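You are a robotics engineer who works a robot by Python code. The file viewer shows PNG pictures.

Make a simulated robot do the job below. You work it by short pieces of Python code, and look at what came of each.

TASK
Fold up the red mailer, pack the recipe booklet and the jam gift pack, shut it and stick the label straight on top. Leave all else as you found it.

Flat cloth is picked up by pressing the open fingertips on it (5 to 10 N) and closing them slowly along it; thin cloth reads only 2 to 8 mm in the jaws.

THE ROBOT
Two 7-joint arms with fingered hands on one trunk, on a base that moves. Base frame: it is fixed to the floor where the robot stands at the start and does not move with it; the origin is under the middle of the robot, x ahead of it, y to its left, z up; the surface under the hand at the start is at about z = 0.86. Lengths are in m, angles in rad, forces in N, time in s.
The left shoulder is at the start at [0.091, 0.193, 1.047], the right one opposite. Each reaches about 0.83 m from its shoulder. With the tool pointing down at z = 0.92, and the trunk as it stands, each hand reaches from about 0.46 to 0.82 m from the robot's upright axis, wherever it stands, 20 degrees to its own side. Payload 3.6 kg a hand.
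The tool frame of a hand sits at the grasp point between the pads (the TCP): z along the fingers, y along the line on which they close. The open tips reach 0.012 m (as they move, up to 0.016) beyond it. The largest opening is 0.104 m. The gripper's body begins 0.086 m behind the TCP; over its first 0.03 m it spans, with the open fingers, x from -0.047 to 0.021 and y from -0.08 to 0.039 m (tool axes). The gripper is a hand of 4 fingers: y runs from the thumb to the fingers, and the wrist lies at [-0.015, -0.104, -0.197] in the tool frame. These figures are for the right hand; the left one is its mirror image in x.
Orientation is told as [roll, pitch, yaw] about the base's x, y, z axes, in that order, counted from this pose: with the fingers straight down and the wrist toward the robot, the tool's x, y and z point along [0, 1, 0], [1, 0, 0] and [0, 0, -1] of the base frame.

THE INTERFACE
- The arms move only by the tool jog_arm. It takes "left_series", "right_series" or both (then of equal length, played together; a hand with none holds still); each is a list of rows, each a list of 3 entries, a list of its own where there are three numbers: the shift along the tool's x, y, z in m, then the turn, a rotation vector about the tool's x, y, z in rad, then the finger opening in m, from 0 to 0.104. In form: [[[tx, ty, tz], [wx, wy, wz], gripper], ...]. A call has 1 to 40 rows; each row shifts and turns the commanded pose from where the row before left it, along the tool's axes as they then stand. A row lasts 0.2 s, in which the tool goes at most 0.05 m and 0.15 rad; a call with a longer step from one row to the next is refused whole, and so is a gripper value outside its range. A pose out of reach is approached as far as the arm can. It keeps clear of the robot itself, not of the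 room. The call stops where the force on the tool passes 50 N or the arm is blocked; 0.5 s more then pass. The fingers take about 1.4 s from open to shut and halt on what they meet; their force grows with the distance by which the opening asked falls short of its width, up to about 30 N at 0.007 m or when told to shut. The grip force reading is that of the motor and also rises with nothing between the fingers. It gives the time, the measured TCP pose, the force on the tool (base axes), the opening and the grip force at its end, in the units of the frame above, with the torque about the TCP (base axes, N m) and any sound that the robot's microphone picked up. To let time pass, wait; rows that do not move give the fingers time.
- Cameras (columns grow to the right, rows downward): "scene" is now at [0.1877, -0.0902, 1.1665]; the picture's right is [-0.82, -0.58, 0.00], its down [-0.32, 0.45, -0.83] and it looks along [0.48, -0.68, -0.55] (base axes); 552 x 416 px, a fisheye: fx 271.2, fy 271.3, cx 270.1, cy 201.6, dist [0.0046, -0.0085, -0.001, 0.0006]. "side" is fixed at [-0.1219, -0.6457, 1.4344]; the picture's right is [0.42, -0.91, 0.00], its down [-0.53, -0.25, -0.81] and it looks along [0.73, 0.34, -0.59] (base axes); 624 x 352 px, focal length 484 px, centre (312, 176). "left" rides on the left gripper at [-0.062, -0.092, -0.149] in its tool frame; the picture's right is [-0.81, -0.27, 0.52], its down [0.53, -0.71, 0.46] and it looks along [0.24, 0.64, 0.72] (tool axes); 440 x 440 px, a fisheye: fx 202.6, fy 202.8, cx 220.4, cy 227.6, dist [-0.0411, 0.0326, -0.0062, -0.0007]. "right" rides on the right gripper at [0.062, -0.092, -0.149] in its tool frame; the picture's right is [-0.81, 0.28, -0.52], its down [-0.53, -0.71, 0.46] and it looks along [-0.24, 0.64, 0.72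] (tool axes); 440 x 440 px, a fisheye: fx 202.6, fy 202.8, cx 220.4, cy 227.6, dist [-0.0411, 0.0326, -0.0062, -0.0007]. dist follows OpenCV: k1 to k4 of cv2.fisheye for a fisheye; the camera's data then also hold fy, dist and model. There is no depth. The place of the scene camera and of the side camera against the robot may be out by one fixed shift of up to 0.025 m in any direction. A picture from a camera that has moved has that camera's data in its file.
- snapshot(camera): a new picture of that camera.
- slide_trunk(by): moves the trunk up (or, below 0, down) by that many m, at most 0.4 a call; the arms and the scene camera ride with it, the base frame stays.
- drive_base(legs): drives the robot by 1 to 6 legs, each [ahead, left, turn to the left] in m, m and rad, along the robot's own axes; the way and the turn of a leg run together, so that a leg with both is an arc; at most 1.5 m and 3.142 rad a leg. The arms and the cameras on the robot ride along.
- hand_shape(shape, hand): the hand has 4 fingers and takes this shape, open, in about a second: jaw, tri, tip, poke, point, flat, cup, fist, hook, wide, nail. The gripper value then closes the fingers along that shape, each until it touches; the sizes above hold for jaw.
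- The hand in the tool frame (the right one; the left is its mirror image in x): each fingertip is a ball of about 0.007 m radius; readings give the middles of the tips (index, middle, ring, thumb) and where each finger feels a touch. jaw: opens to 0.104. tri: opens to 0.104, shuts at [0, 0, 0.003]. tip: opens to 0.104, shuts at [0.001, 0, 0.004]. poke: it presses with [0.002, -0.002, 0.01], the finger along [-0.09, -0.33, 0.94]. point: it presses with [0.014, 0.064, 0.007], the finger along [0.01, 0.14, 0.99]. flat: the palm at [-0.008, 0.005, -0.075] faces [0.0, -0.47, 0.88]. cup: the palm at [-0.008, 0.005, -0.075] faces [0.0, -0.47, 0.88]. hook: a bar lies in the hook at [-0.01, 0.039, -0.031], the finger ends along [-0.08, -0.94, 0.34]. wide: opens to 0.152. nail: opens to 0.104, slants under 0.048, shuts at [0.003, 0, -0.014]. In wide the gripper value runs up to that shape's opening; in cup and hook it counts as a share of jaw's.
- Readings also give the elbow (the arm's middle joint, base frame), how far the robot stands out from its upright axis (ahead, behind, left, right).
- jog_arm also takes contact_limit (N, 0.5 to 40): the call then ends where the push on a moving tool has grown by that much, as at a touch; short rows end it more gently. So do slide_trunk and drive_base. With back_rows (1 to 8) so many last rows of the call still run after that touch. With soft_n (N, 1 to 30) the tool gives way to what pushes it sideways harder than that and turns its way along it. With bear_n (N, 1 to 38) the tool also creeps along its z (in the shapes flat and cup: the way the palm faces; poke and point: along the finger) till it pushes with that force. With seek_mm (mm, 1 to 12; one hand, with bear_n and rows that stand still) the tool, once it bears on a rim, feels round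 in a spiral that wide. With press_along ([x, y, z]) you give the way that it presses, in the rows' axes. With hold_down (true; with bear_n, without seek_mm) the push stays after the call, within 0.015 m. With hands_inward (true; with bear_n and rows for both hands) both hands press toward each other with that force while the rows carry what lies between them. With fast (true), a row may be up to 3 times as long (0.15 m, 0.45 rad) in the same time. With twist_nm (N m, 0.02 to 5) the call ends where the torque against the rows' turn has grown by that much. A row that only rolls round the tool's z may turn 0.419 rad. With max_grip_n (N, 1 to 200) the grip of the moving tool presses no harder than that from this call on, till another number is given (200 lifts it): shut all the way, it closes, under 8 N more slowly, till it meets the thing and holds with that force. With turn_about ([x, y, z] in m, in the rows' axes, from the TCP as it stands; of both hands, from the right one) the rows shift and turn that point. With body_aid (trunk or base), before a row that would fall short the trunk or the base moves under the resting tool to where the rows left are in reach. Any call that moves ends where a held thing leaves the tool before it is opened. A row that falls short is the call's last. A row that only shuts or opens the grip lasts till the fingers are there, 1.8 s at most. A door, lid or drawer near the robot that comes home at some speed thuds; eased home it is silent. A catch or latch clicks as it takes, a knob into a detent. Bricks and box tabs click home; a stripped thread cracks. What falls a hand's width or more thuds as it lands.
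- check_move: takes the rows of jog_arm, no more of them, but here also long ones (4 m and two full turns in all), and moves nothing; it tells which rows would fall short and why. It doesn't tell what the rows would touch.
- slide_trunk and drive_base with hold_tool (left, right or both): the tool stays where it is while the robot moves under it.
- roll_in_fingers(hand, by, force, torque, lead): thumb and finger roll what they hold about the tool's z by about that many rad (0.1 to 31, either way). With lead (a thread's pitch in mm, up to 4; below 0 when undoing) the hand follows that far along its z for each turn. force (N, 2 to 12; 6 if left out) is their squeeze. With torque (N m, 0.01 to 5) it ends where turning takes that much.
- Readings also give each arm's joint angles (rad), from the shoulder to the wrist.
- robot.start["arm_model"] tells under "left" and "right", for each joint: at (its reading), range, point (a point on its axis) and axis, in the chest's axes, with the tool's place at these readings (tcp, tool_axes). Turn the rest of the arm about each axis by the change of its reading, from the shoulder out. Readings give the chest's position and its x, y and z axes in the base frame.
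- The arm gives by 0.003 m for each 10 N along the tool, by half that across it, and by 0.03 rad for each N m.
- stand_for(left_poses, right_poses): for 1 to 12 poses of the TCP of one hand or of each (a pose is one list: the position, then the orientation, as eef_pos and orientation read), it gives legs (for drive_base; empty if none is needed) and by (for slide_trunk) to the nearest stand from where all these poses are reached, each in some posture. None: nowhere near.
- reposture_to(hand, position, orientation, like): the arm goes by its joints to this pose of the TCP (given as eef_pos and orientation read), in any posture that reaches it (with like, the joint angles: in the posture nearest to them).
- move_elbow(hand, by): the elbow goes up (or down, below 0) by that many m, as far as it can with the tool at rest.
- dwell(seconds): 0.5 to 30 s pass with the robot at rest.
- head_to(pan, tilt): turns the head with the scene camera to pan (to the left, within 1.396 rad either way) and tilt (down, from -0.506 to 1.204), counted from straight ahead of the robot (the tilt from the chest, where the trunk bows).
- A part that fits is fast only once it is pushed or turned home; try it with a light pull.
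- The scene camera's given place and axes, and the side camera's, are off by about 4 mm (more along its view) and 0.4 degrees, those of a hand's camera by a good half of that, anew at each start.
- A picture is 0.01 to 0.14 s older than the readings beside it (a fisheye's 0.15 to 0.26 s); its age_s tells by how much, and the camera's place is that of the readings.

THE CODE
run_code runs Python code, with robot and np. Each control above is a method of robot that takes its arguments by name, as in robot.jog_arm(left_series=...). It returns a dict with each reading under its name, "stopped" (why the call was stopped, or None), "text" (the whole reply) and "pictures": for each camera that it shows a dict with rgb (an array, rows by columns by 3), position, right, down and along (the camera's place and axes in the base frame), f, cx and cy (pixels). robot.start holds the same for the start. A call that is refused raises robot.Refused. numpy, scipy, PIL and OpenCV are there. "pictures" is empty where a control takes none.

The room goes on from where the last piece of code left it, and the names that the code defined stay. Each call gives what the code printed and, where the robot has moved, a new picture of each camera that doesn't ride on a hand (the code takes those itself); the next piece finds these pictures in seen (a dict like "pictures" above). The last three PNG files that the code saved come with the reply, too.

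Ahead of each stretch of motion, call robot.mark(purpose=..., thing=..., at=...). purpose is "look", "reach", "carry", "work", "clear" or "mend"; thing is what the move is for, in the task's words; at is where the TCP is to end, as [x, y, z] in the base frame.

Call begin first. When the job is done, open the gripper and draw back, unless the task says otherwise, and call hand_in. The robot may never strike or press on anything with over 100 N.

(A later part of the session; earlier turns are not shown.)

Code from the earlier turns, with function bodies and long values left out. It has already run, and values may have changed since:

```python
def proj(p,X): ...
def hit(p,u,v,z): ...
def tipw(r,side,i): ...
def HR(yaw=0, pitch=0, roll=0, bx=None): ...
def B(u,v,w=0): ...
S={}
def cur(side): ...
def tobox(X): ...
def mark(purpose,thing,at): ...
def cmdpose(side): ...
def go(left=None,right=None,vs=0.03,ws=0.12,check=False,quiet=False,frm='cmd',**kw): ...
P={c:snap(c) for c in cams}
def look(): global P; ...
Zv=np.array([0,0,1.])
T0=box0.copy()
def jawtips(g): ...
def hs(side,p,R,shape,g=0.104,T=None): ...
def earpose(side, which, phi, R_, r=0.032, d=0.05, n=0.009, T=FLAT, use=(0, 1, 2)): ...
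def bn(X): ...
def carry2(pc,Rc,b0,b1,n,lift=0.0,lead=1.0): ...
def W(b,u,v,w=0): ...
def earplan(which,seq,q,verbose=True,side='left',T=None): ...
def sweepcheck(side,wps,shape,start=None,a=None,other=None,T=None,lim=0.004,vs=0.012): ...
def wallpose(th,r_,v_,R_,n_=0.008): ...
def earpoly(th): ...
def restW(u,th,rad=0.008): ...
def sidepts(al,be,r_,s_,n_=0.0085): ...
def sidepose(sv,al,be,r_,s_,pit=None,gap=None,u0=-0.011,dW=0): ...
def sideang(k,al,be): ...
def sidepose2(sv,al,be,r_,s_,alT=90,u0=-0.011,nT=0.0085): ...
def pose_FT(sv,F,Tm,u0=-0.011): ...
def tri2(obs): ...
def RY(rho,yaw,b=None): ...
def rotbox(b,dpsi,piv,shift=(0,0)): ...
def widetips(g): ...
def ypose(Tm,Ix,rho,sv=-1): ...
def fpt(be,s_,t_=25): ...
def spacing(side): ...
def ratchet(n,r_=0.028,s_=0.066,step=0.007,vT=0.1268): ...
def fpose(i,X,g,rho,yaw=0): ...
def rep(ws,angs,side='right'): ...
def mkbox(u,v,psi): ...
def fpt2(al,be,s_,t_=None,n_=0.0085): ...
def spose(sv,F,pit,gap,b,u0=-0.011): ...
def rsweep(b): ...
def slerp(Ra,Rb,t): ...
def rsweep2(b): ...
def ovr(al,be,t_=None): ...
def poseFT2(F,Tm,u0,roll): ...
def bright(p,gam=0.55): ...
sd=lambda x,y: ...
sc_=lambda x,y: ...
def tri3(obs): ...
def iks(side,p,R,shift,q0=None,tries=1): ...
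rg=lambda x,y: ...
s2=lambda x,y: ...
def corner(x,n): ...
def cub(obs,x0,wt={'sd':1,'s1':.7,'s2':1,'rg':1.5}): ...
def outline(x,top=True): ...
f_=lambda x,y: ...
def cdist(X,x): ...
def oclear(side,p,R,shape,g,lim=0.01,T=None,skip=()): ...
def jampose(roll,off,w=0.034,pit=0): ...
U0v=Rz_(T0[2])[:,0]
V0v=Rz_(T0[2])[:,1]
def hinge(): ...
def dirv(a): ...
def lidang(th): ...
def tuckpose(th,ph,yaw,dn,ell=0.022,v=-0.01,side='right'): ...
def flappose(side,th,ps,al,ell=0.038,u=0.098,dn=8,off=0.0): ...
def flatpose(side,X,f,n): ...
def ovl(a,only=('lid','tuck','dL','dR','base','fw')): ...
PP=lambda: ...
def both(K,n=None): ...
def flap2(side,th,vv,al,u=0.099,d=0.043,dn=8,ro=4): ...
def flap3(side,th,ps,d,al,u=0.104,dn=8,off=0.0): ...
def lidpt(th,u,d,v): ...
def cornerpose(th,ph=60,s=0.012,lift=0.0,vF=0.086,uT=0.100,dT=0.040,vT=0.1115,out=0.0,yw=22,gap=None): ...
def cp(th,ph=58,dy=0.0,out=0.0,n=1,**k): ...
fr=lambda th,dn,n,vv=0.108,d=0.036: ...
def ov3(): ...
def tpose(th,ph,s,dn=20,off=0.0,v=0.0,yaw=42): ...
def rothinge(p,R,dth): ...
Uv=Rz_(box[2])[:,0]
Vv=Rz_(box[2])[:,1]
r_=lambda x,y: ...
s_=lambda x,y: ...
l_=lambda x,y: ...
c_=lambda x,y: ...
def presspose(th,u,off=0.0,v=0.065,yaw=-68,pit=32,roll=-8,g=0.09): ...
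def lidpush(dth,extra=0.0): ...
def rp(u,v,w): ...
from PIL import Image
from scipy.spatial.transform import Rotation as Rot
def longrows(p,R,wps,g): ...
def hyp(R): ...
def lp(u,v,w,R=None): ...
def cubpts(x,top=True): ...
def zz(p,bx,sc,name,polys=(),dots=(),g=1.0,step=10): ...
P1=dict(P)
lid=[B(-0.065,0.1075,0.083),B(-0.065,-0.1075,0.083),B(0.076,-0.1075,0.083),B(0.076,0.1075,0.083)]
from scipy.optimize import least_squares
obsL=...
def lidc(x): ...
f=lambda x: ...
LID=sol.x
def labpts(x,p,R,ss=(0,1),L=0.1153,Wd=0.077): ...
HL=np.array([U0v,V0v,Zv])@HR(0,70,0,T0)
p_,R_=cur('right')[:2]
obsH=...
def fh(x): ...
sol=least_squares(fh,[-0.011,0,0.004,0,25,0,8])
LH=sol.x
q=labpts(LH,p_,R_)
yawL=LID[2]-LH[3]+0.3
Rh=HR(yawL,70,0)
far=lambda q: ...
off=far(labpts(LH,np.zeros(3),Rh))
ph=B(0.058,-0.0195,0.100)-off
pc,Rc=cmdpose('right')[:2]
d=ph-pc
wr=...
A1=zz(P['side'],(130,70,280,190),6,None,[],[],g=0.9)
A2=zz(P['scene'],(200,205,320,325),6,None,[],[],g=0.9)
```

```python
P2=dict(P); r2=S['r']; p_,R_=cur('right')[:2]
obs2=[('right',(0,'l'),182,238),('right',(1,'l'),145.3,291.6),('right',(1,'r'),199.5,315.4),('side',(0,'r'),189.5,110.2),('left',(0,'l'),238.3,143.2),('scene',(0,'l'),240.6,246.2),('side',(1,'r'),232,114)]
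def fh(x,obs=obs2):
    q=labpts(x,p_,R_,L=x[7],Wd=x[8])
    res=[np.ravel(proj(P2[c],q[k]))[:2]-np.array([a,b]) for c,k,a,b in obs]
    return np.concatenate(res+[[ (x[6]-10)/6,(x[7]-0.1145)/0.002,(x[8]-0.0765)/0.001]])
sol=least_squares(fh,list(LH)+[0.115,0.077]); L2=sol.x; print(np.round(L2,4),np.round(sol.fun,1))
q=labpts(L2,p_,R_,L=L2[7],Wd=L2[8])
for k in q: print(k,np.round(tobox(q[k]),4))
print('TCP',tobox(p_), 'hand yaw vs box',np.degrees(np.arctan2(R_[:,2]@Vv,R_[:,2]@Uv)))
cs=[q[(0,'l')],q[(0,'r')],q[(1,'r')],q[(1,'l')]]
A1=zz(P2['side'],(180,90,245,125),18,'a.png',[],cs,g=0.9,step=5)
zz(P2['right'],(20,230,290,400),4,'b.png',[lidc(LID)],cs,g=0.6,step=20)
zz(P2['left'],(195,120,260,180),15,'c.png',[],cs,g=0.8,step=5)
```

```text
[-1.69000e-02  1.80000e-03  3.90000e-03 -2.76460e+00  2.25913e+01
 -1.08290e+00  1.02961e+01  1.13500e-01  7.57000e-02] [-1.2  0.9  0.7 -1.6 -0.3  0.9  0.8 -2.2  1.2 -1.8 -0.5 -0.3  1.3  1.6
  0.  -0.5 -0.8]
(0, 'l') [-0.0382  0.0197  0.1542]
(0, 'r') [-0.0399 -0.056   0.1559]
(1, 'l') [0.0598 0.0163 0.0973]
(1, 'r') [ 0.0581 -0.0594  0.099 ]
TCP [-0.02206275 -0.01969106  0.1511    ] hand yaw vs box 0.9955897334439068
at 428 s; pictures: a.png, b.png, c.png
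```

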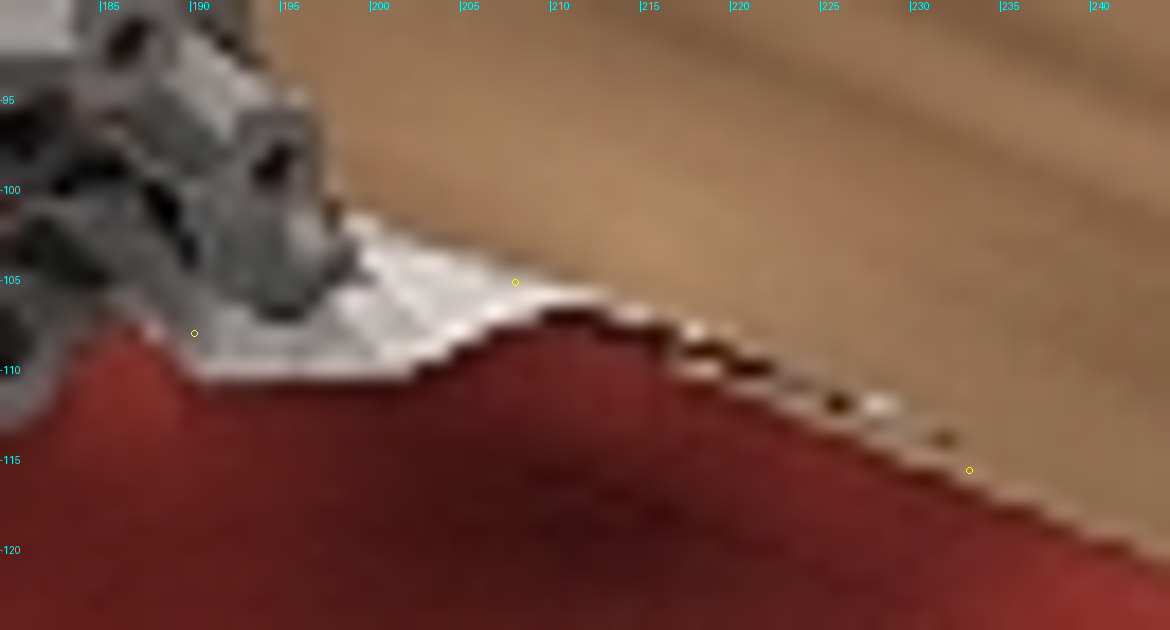

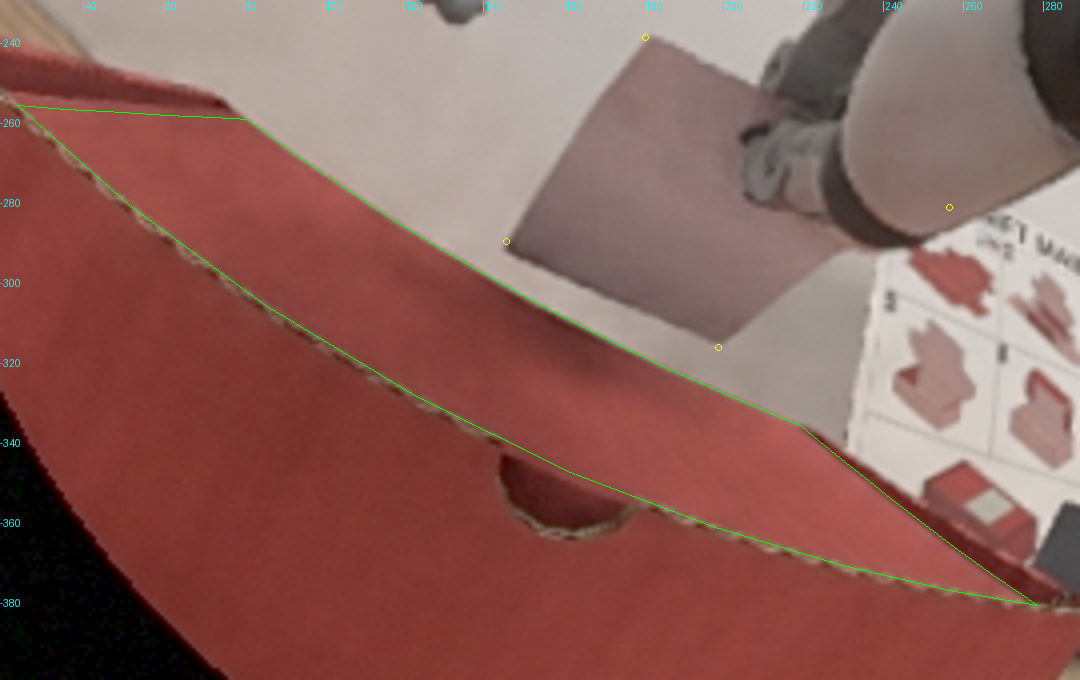

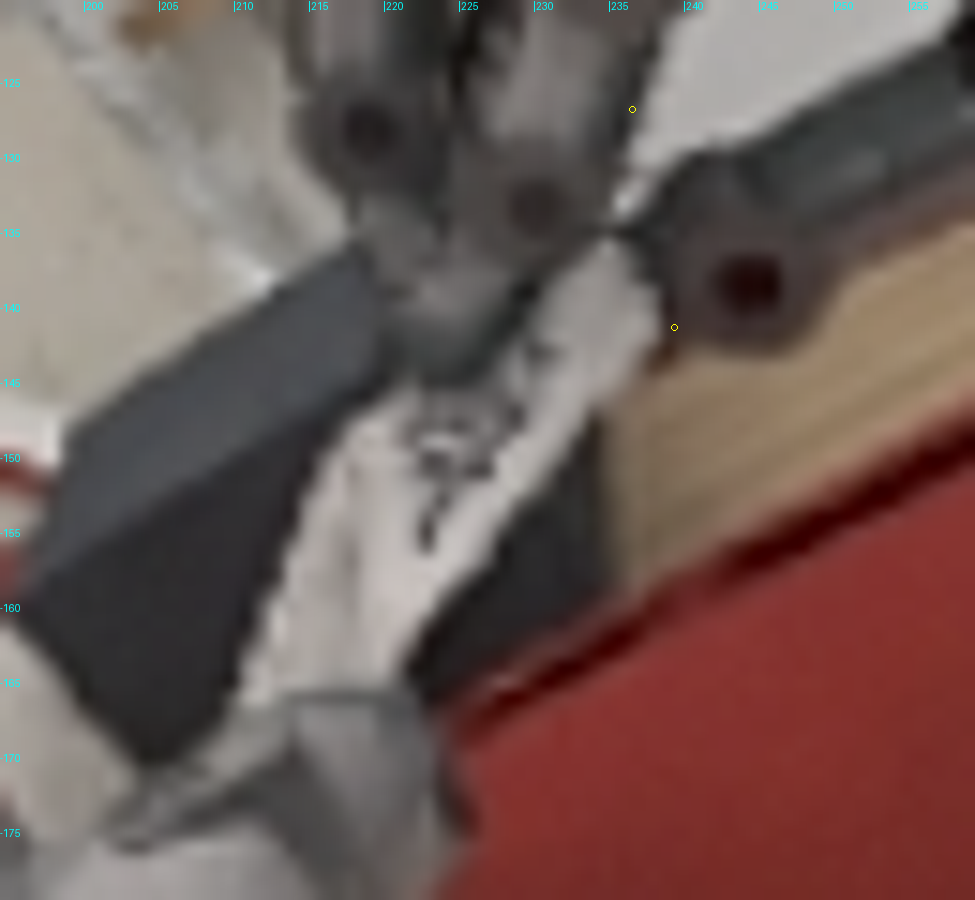

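```python
pc,Rc=cmdpose('right')[:2]
errR=tobox(p_)-tobox(pc); print('err',errR)
Rq=Rot.from_rotvec(np.radians(2.0)*Uv).as_matrix()@HR(3.0,70,0)
# where the far corners go with the new orientation
qq=labpts(L2,B(-0.022,-0.0225,0.151),Rq@Rc.T@R_,L=L2[7],Wd=L2[8])
for k in qq: print(k,np.round(tobox(qq[k]),4))
def rc(u,v,w): return B(u-errR[0],v-errR[1],w+0.0012)
wr=[(rc(-0.022,-0.0220,0.144),Rq,0.0,2),(rc(-0.0225,-0.0220,0.136),Rq,0.0,2),(rc(-0.0275,-0.0220,0.123),Rq,0.0,2),(rc(-0.0325,-0.0220,0.110),Rq,0.0,3)]
Rlp=HR(-82,7,0)
wl=[(lp(0.048,0.03,0.148),slerp(cmdpose('left')[1],Rlp,0.7),0.104,4),(lp(0.047,-0.012,0.125),Rlp,0.104,4),(lp(0.046,-0.02,0.108),Rlp,0.104,3)]
nL,CL,rL=hs('left',wl[-1][0]-0.02*Zv,Rlp,'flat'); nR,CR,rR=hs('right',wr[-1][0],Rq,'jaw',0.0)
D=np.linalg.norm(CL[:,None]-CR[None],axis=2)-rL[:,None]-rR[None]; i,j=np.unravel_index(D.argmin(),D.shape); print(nL[i],nR[j],D.min())
go(left=wl,right=wr,check=True)
```

```text
err [-1.52825864e-04  2.15012531e-05 -6.56758660e-04]
(0, 'l') [-0.0392  0.0162  0.1556]
(0, 'r') [-0.0388 -0.0595  0.1543]
(1, 'l') [0.0588 0.0178 0.0988]
(1, 'r') [ 0.0593 -0.0579  0.0975]
thumb index 0.029495237503439978
11 rows: every row is in reach
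left
at 428 s; pictures: scene, side
```

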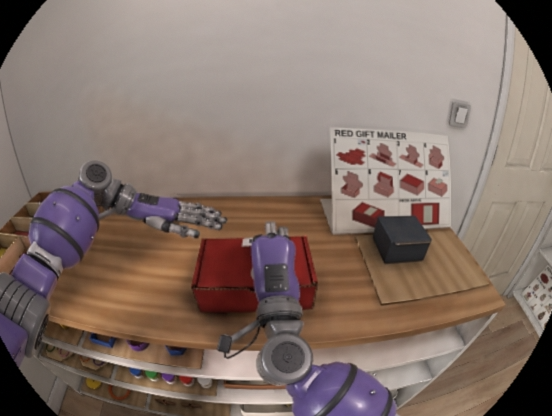

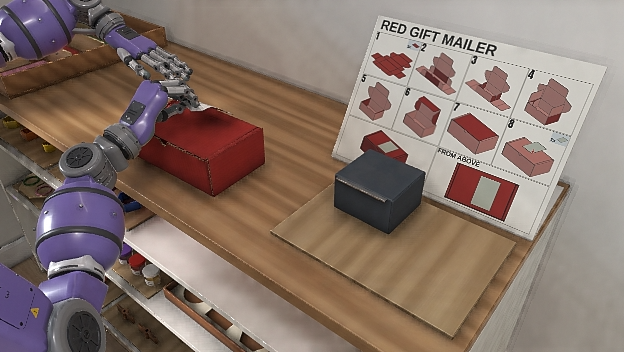

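```python
Rq=Rot.from_rotvec(np.radians(2.0)*Uv).as_matrix()@HR(2.8,70,0)
wr=[(w[0],Rq,0.0,w[3]) for w in wr]
mark('carry','label',wr[-1][0])
r=go(left=wl,right=wr)
look()
zz(P['right'],(90,200,290,360),6,'a.png',[],[],g=0.6)
zz(P['left'],(170,100,350,275),6,'b.png',[],[],g=0.8)
A1=zz(P['side'],(130,70,280,190),6,None,[],[],g=0.9);A2=zz(P['scene'],(200,205,320,325),6,None,[],[],g=0.9)
Image.fromarray(np.hstack([np.array(A1),np.array(A2)])).save('c.png')
```

```text
t 431.0 stopped: None
  left box [0.021  0.0784 0.0757] rpy [-0.003, -0.123, -1.659] F [ 0.   0.4 -0.7] gap 0.0 grip 0.2 q [ 1.44  0.37 -0.65  0.97  1.44 -1.43 -1.11]
  right box [-0.0311 -0.0232  0.1103] rpy [0.085, -1.224, -0.258] F [-0.5 -0.4 -0.1] gap 0.0001 grip 11.6 q [ 0.65  0.24 -0.83  1.76 -1.49 -0.78  1.66]
  | right_touch: [[0.0057, -0.0022, 0.0036], [-0.0105, -0.0008, 0.0018], -, [-0.0001, -0.002, 0.0021]]
  | left joints allow a turn about the tool's z of: [0.349, -3.316]
  | right joints allow a turn about the tool's z of: [1.396, -4.189]
   err left [ 0.     -0.0017  0.0002] 0.003
   err right [ 0.0013 -0.0012 -0.0009] 0.006
at 431 s; pictures: scene, side, a.png, b.png, c.png
```

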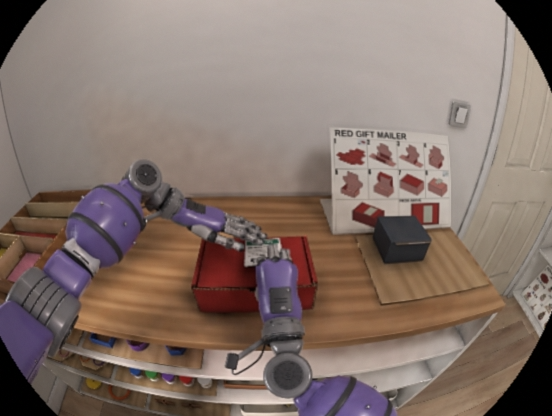

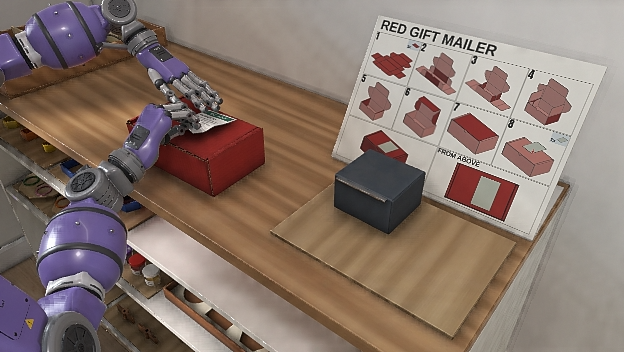

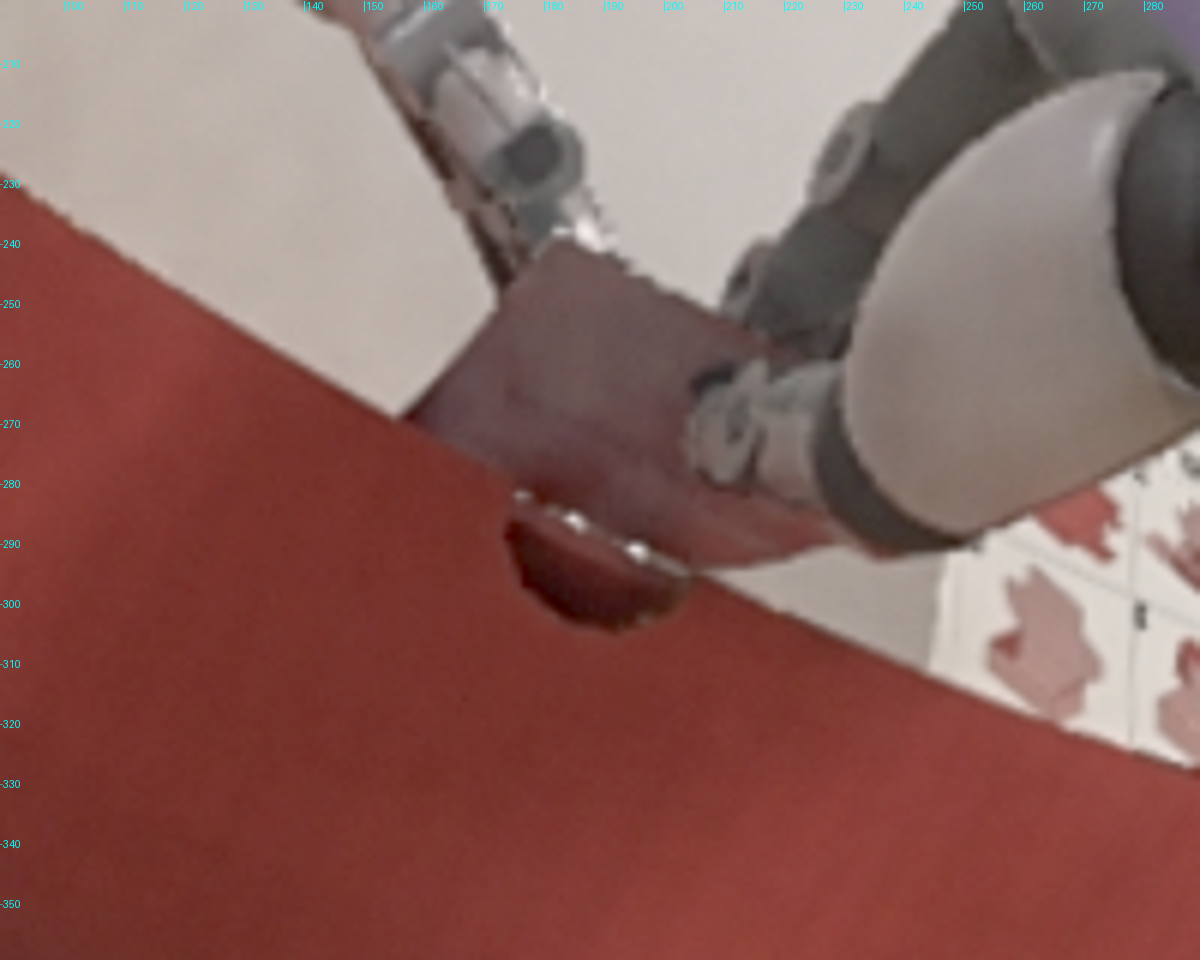

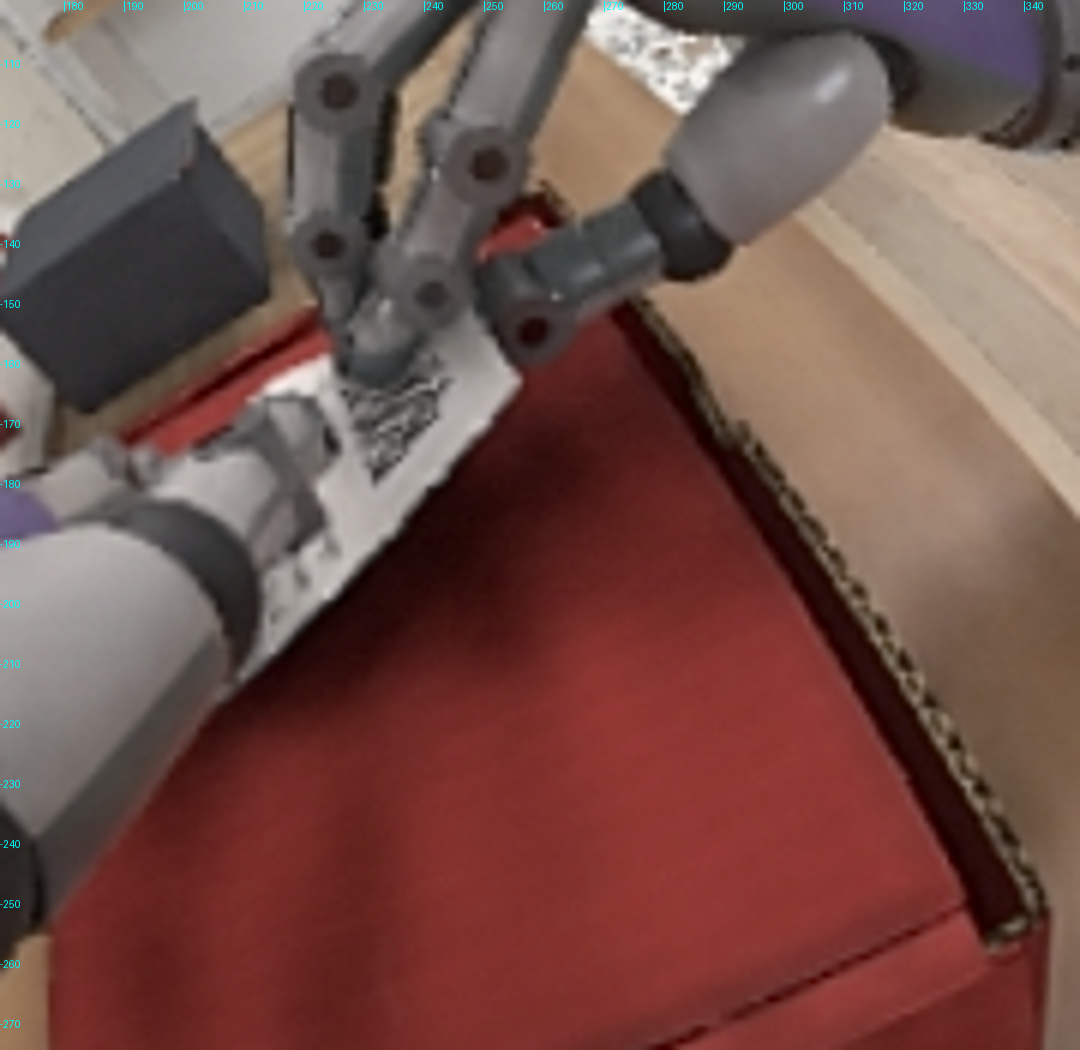

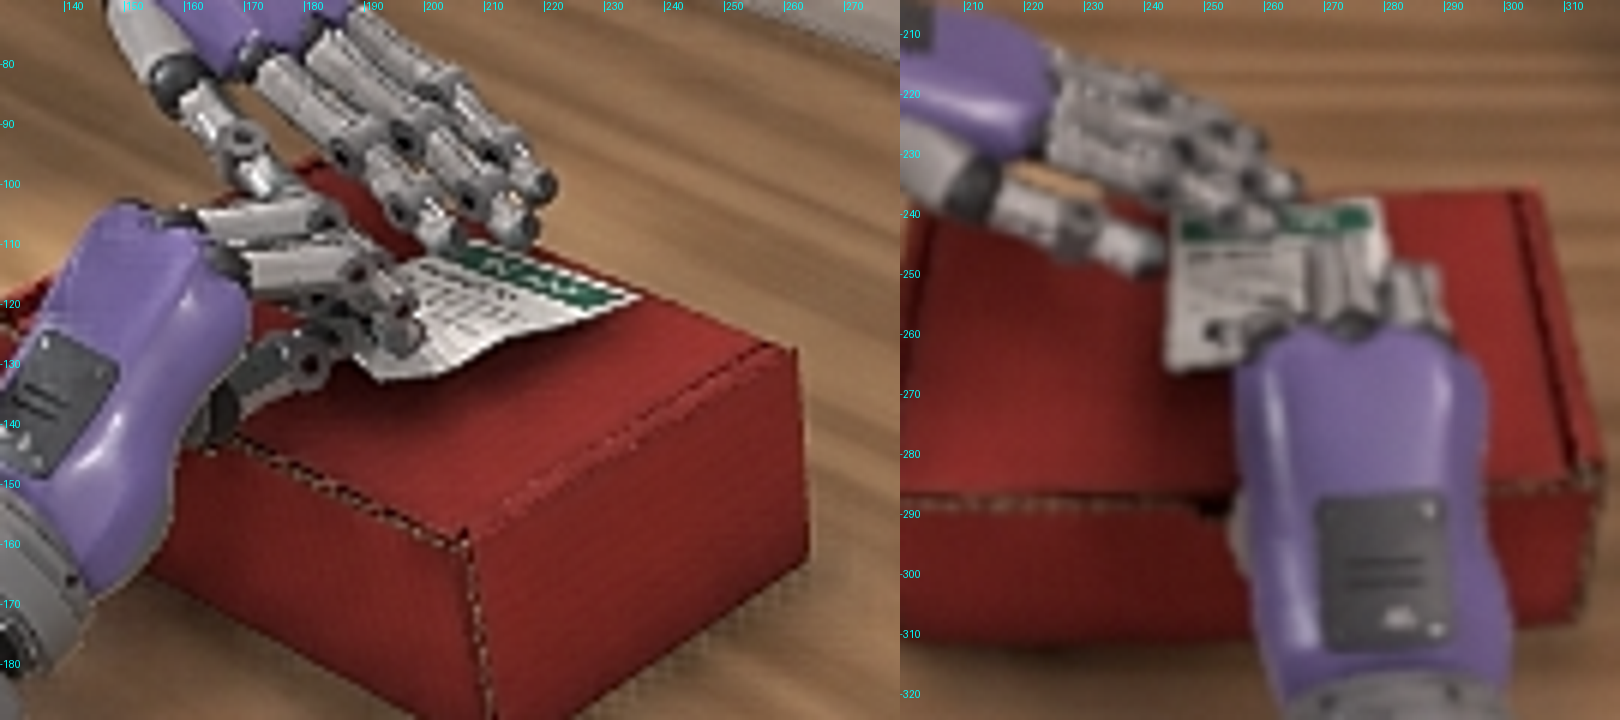

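```python
P3=dict(P)
zL=B(0,0,0.0835)[2]
for nm,c,a,b in (('far-right','side',236.5,118.8),('far-right','scene',279.3,237.0),('far-left','scene',244.5,237.8),('lid back','scene',285,236.3),('lid back','side',243,120.8)):
    print(nm,c,np.round(tobox(hit(P3[c],a,b,zL)),4))
def tri(obs):
    A_=np.zeros((3,3));b_=np.zeros(3)
    for p,u,v in obs:
        X0=hit(p,u,v,0.9); o=np.array(p['position']); d=(X0-o); d/=np.linalg.norm(d); M=np.eye(3)-np.outer(d,d); A_+=M; b_+=M@o
    return np.linalg.solve(A_,b_)
print('near-left',np.round(tobox(tri([(P3['scene'],243.3,266),(P3['left'],256.5,163),(P3['right'],182.5,238.5)])),4))
print('far-right',np.round(tobox(tri([(P3['scene'],279.3,237),(P3['side'],236.5,118.8)])),4))
zz(P3['scene'],(230,225,310,275),15,'a.png',[],[],g=0.9,step=5)
zz(P3['side'],(185,100,265,140),15,'b.png',[],[],g=0.9,step=5)
```

```text
far-right side [ 0.0718 -0.0527  0.0835]
far-right scene [ 0.0735 -0.0585  0.0835]
far-left scene [0.0731 0.0201 0.0835]
lid back scene [ 0.0755 -0.0716  0.0835]
lid back side [ 0.074  -0.0691  0.0835]
near-left [-0.0477  0.0161  0.1142]
far-right [ 0.0673 -0.058   0.0878]
at 431 s; pictures: a.png, b.png
```

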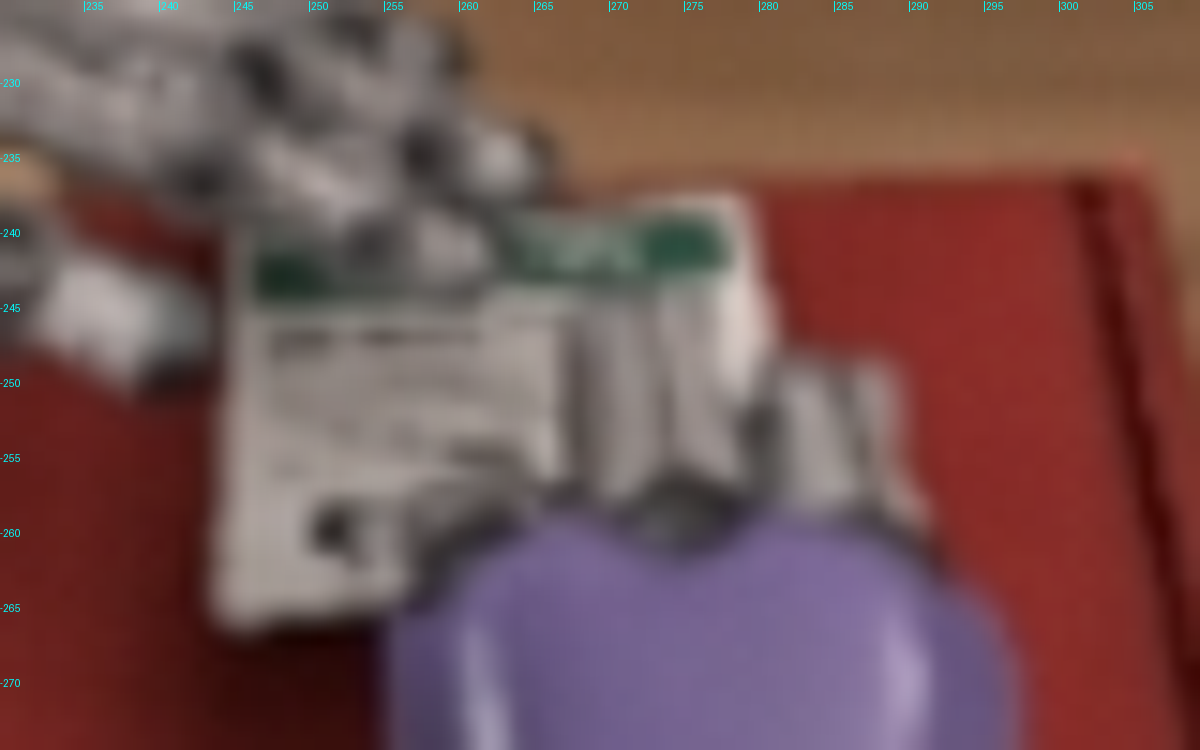

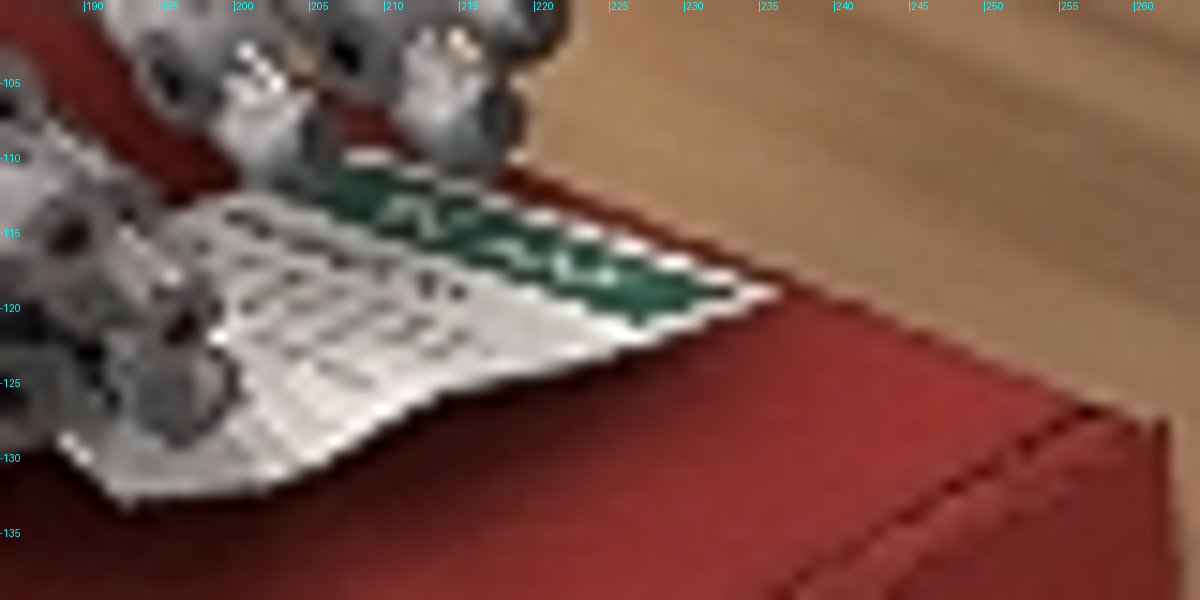

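```python
pc,Rc=cmdpose('right')[:2]
Rq2=Rot.from_rotvec(np.radians(-0.9)*Zv).as_matrix()@Rot.from_rotvec(np.radians(0.7)*Uv).as_matrix()@Rc
p2=pc-0.0068*Uv+0.001*Vv
mark('carry','label',p2)
r=go(right=[(p2,Rq2,0.0,3)],contact_limit=2.5)
look(); P4=dict(P)
zz(P['scene'],(230,225,310,275),15,'a.png',[],[],g=0.9,step=5)
zz(P['side'],(180,100,260,140),15,'b.png',[],[],g=0.9,step=5)
zz(P['left'],(170,100,350,275),6,'c.png',[],[],g=0.8)
```

```text
t 432.1 stopped: None
  left box [0.021  0.0783 0.0755] rpy [-0.003, -0.123, -1.658] F [-1.   0.1 -0.6] gap 0.0 grip 0.0 q [ 1.44  0.37 -0.65  0.97  1.44 -1.43 -1.11]
  right box [-0.0385 -0.0219  0.1113] rpy [0.136, -1.222, -0.325] F [ 0.4 -0.  -0.8] gap 0.0001 grip 12.0 q [ 0.63  0.23 -0.84  1.78 -1.5  -0.81  1.66]
  | right_touch: [[0.0041, -0.0024, 0.0043], [-0.0111, -0.0013, 0.0028], -, [0.0003, -0.0022, 0.0034]]
  | right joints allow a turn about the tool's z of: [1.222, -4.014]
   err right [ 0.0007 -0.0008 -0.0001] 0.006
at 432 s; pictures: scene, side, a.png, b.png, c.png
```

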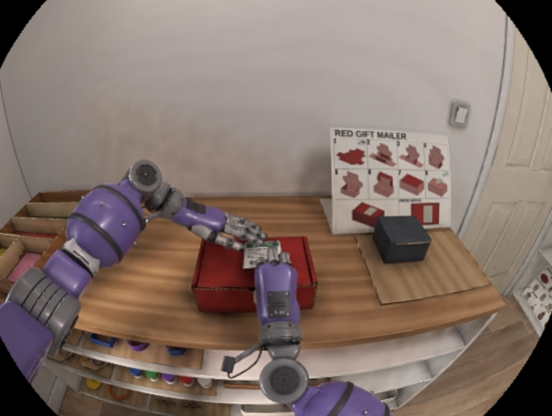

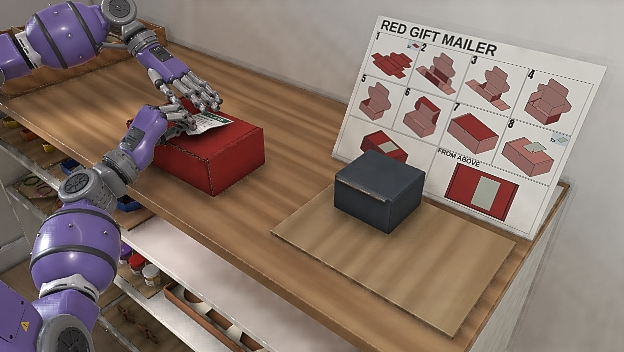

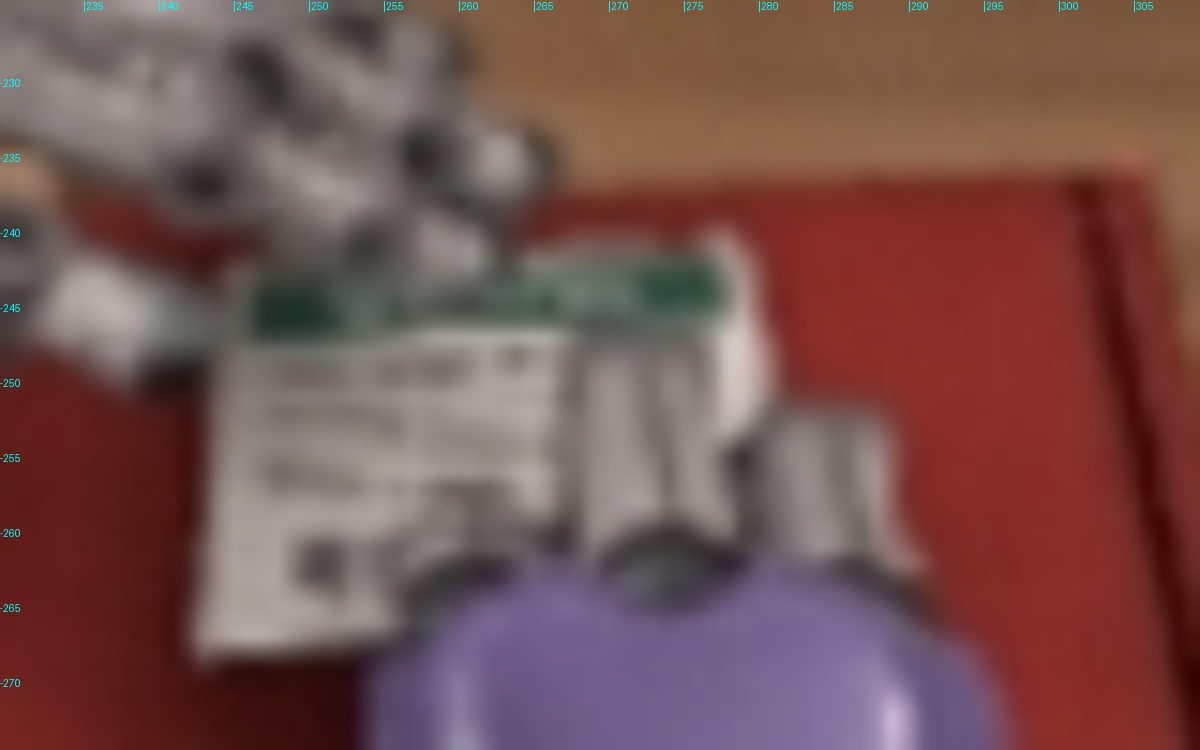

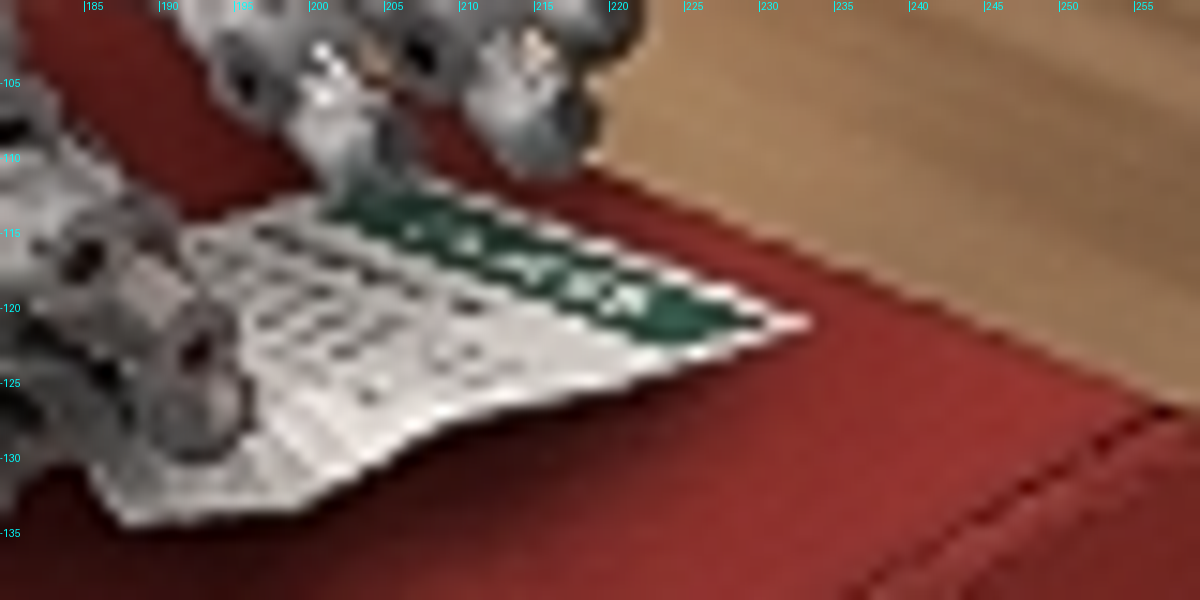

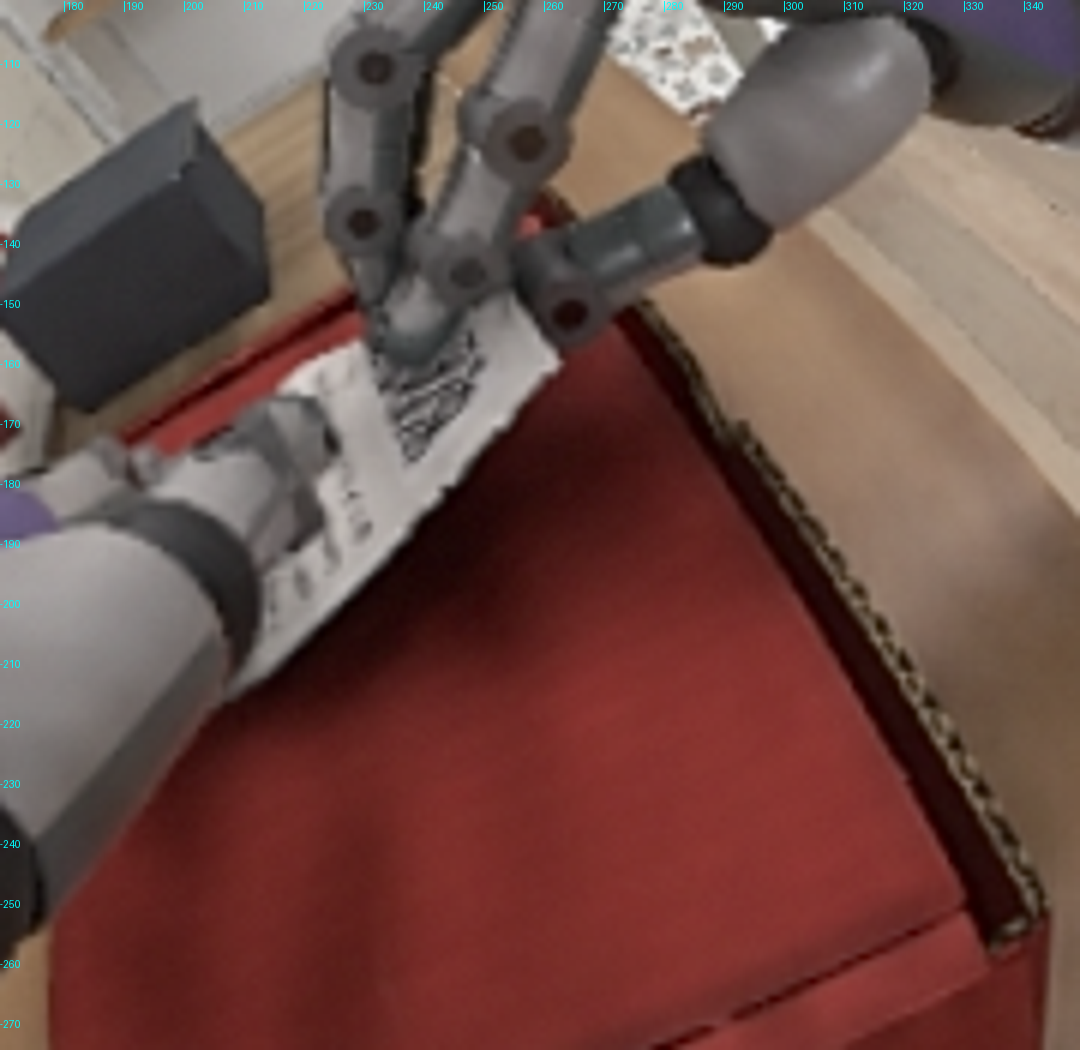

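```python
fl=tobox(hit(P4['scene'],244.0,241.6,zL+0.001)); fr=tobox(tri([(P4['scene'],279,239.8),(P4['side'],233.6,121)]))
nl=tobox(tri([(P4['scene'],242,268.5),(P4['left'],263,160.7)]))
print(np.round(fl,4),np.round(fr,4),np.round(nl,4))
g1=tobox(hit(P4['scene'],246.2,247.3,zL+0.004)); g2=tobox(hit(P4['scene'],278,245.6,zL+0.004)); print('band',np.degrees(np.arctan2(g2[0]-g1[0],g1[1]-g2[1])))
g1=tobox(hit(P4['side'],200,113.6,zL+0.004)); g2=tobox(hit(P4['side'],223.7,122.7,zL+0.004)); print('band side',np.degrees(np.arctan2(g2[0]-g1[0],g1[1]-g2[1])))
print('left edge',np.degrees(np.arctan2(fl[1]-nl[1],fl[0]-nl[0])))
print([np.round(tobox(tipw(S['r'],'left',i)),4) for i in range(4)])
```

```text
[0.0585 0.0206 0.0845] [ 0.06   -0.0568  0.0856] [-0.0531  0.0184  0.1122]
band 2.9122795792042733
band side 3.104936066779145
left edge 1.1738287791365063
[array([ 0.0217, -0.0148,  0.1112]), array([ 0.0459, -0.0226,  0.1073]), array([ 0.0668, -0.0104,  0.1112]), array([-0.0125,  0.0234,  0.1298])]
at 432 s; pictures: none, as the robot has not moved
```

```python
pL=lp(0.044,-0.019,0.0915)
mark('work','label',pL)
r=go(left=[(lp(0.0445,-0.019,0.097),Rlp,0.104,2),(pL,Rlp,0.104,2),(pL,Rlp,0.104,4)],bear_n=4,press_along=list(map(float,Rlp.T@-Zv)),hold_down=True)
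print([np.round(tobox(tipw(S['r'],'left',i)),4) for i in range(4)])
look()
zz(P['scene'],(225,220,310,295),12,'a.png',[],[],g=0.9,step=5)
zz(P['side'],(165,95,265,165),12,'b.png',[],[],g=0.9,step=5)
zz(P['left'],(170,90,350,275),6,'c.png',[],[],g=0.8)
```

```text
t 434.2 stopped: None
  left box [0.0199 0.0789 0.0516] rpy [-0.001, -0.134, -1.658] F [-0.6  1.   4.2] gap 0.0 grip 0.0 q [ 1.4   0.36 -0.64  0.95  1.44 -1.4  -1.15]
  right box [-0.0385 -0.022   0.1111] rpy [0.138, -1.223, -0.323] F [ 1.6 -0.1 -1.1] gap 0.0001 grip 12.0 q [ 0.63  0.23 -0.84  1.77 -1.5  -0.81  1.67]
  | left_mean force: [0.22, 0.44, 2.68]
  | left_still pressing with: 4
  | left_touch: [-, [0.011, 0.1075, -0.0161], -, -]
  | right_mean force: [0.49, -0.37, -0.34]
  | right_touch: [[0.0055, -0.0017, 0.0042], [-0.0108, -0.0011, 0.0023], -, [0.0007, -0.0023, 0.0029]]
  | left joints allow a turn about the tool's z of: [0.349, -3.316]
   err left [ 0.001  -0.0022 -0.0074] 0.012
[array([ 0.0205, -0.0139,  0.0883]), array([ 0.0444, -0.0222,  0.0873]), array([ 0.0656, -0.0094,  0.0884]), array([-0.0137,  0.0246,  0.1064])]
at 434 s; pictures: scene, side, a.png, b.png, c.png
```

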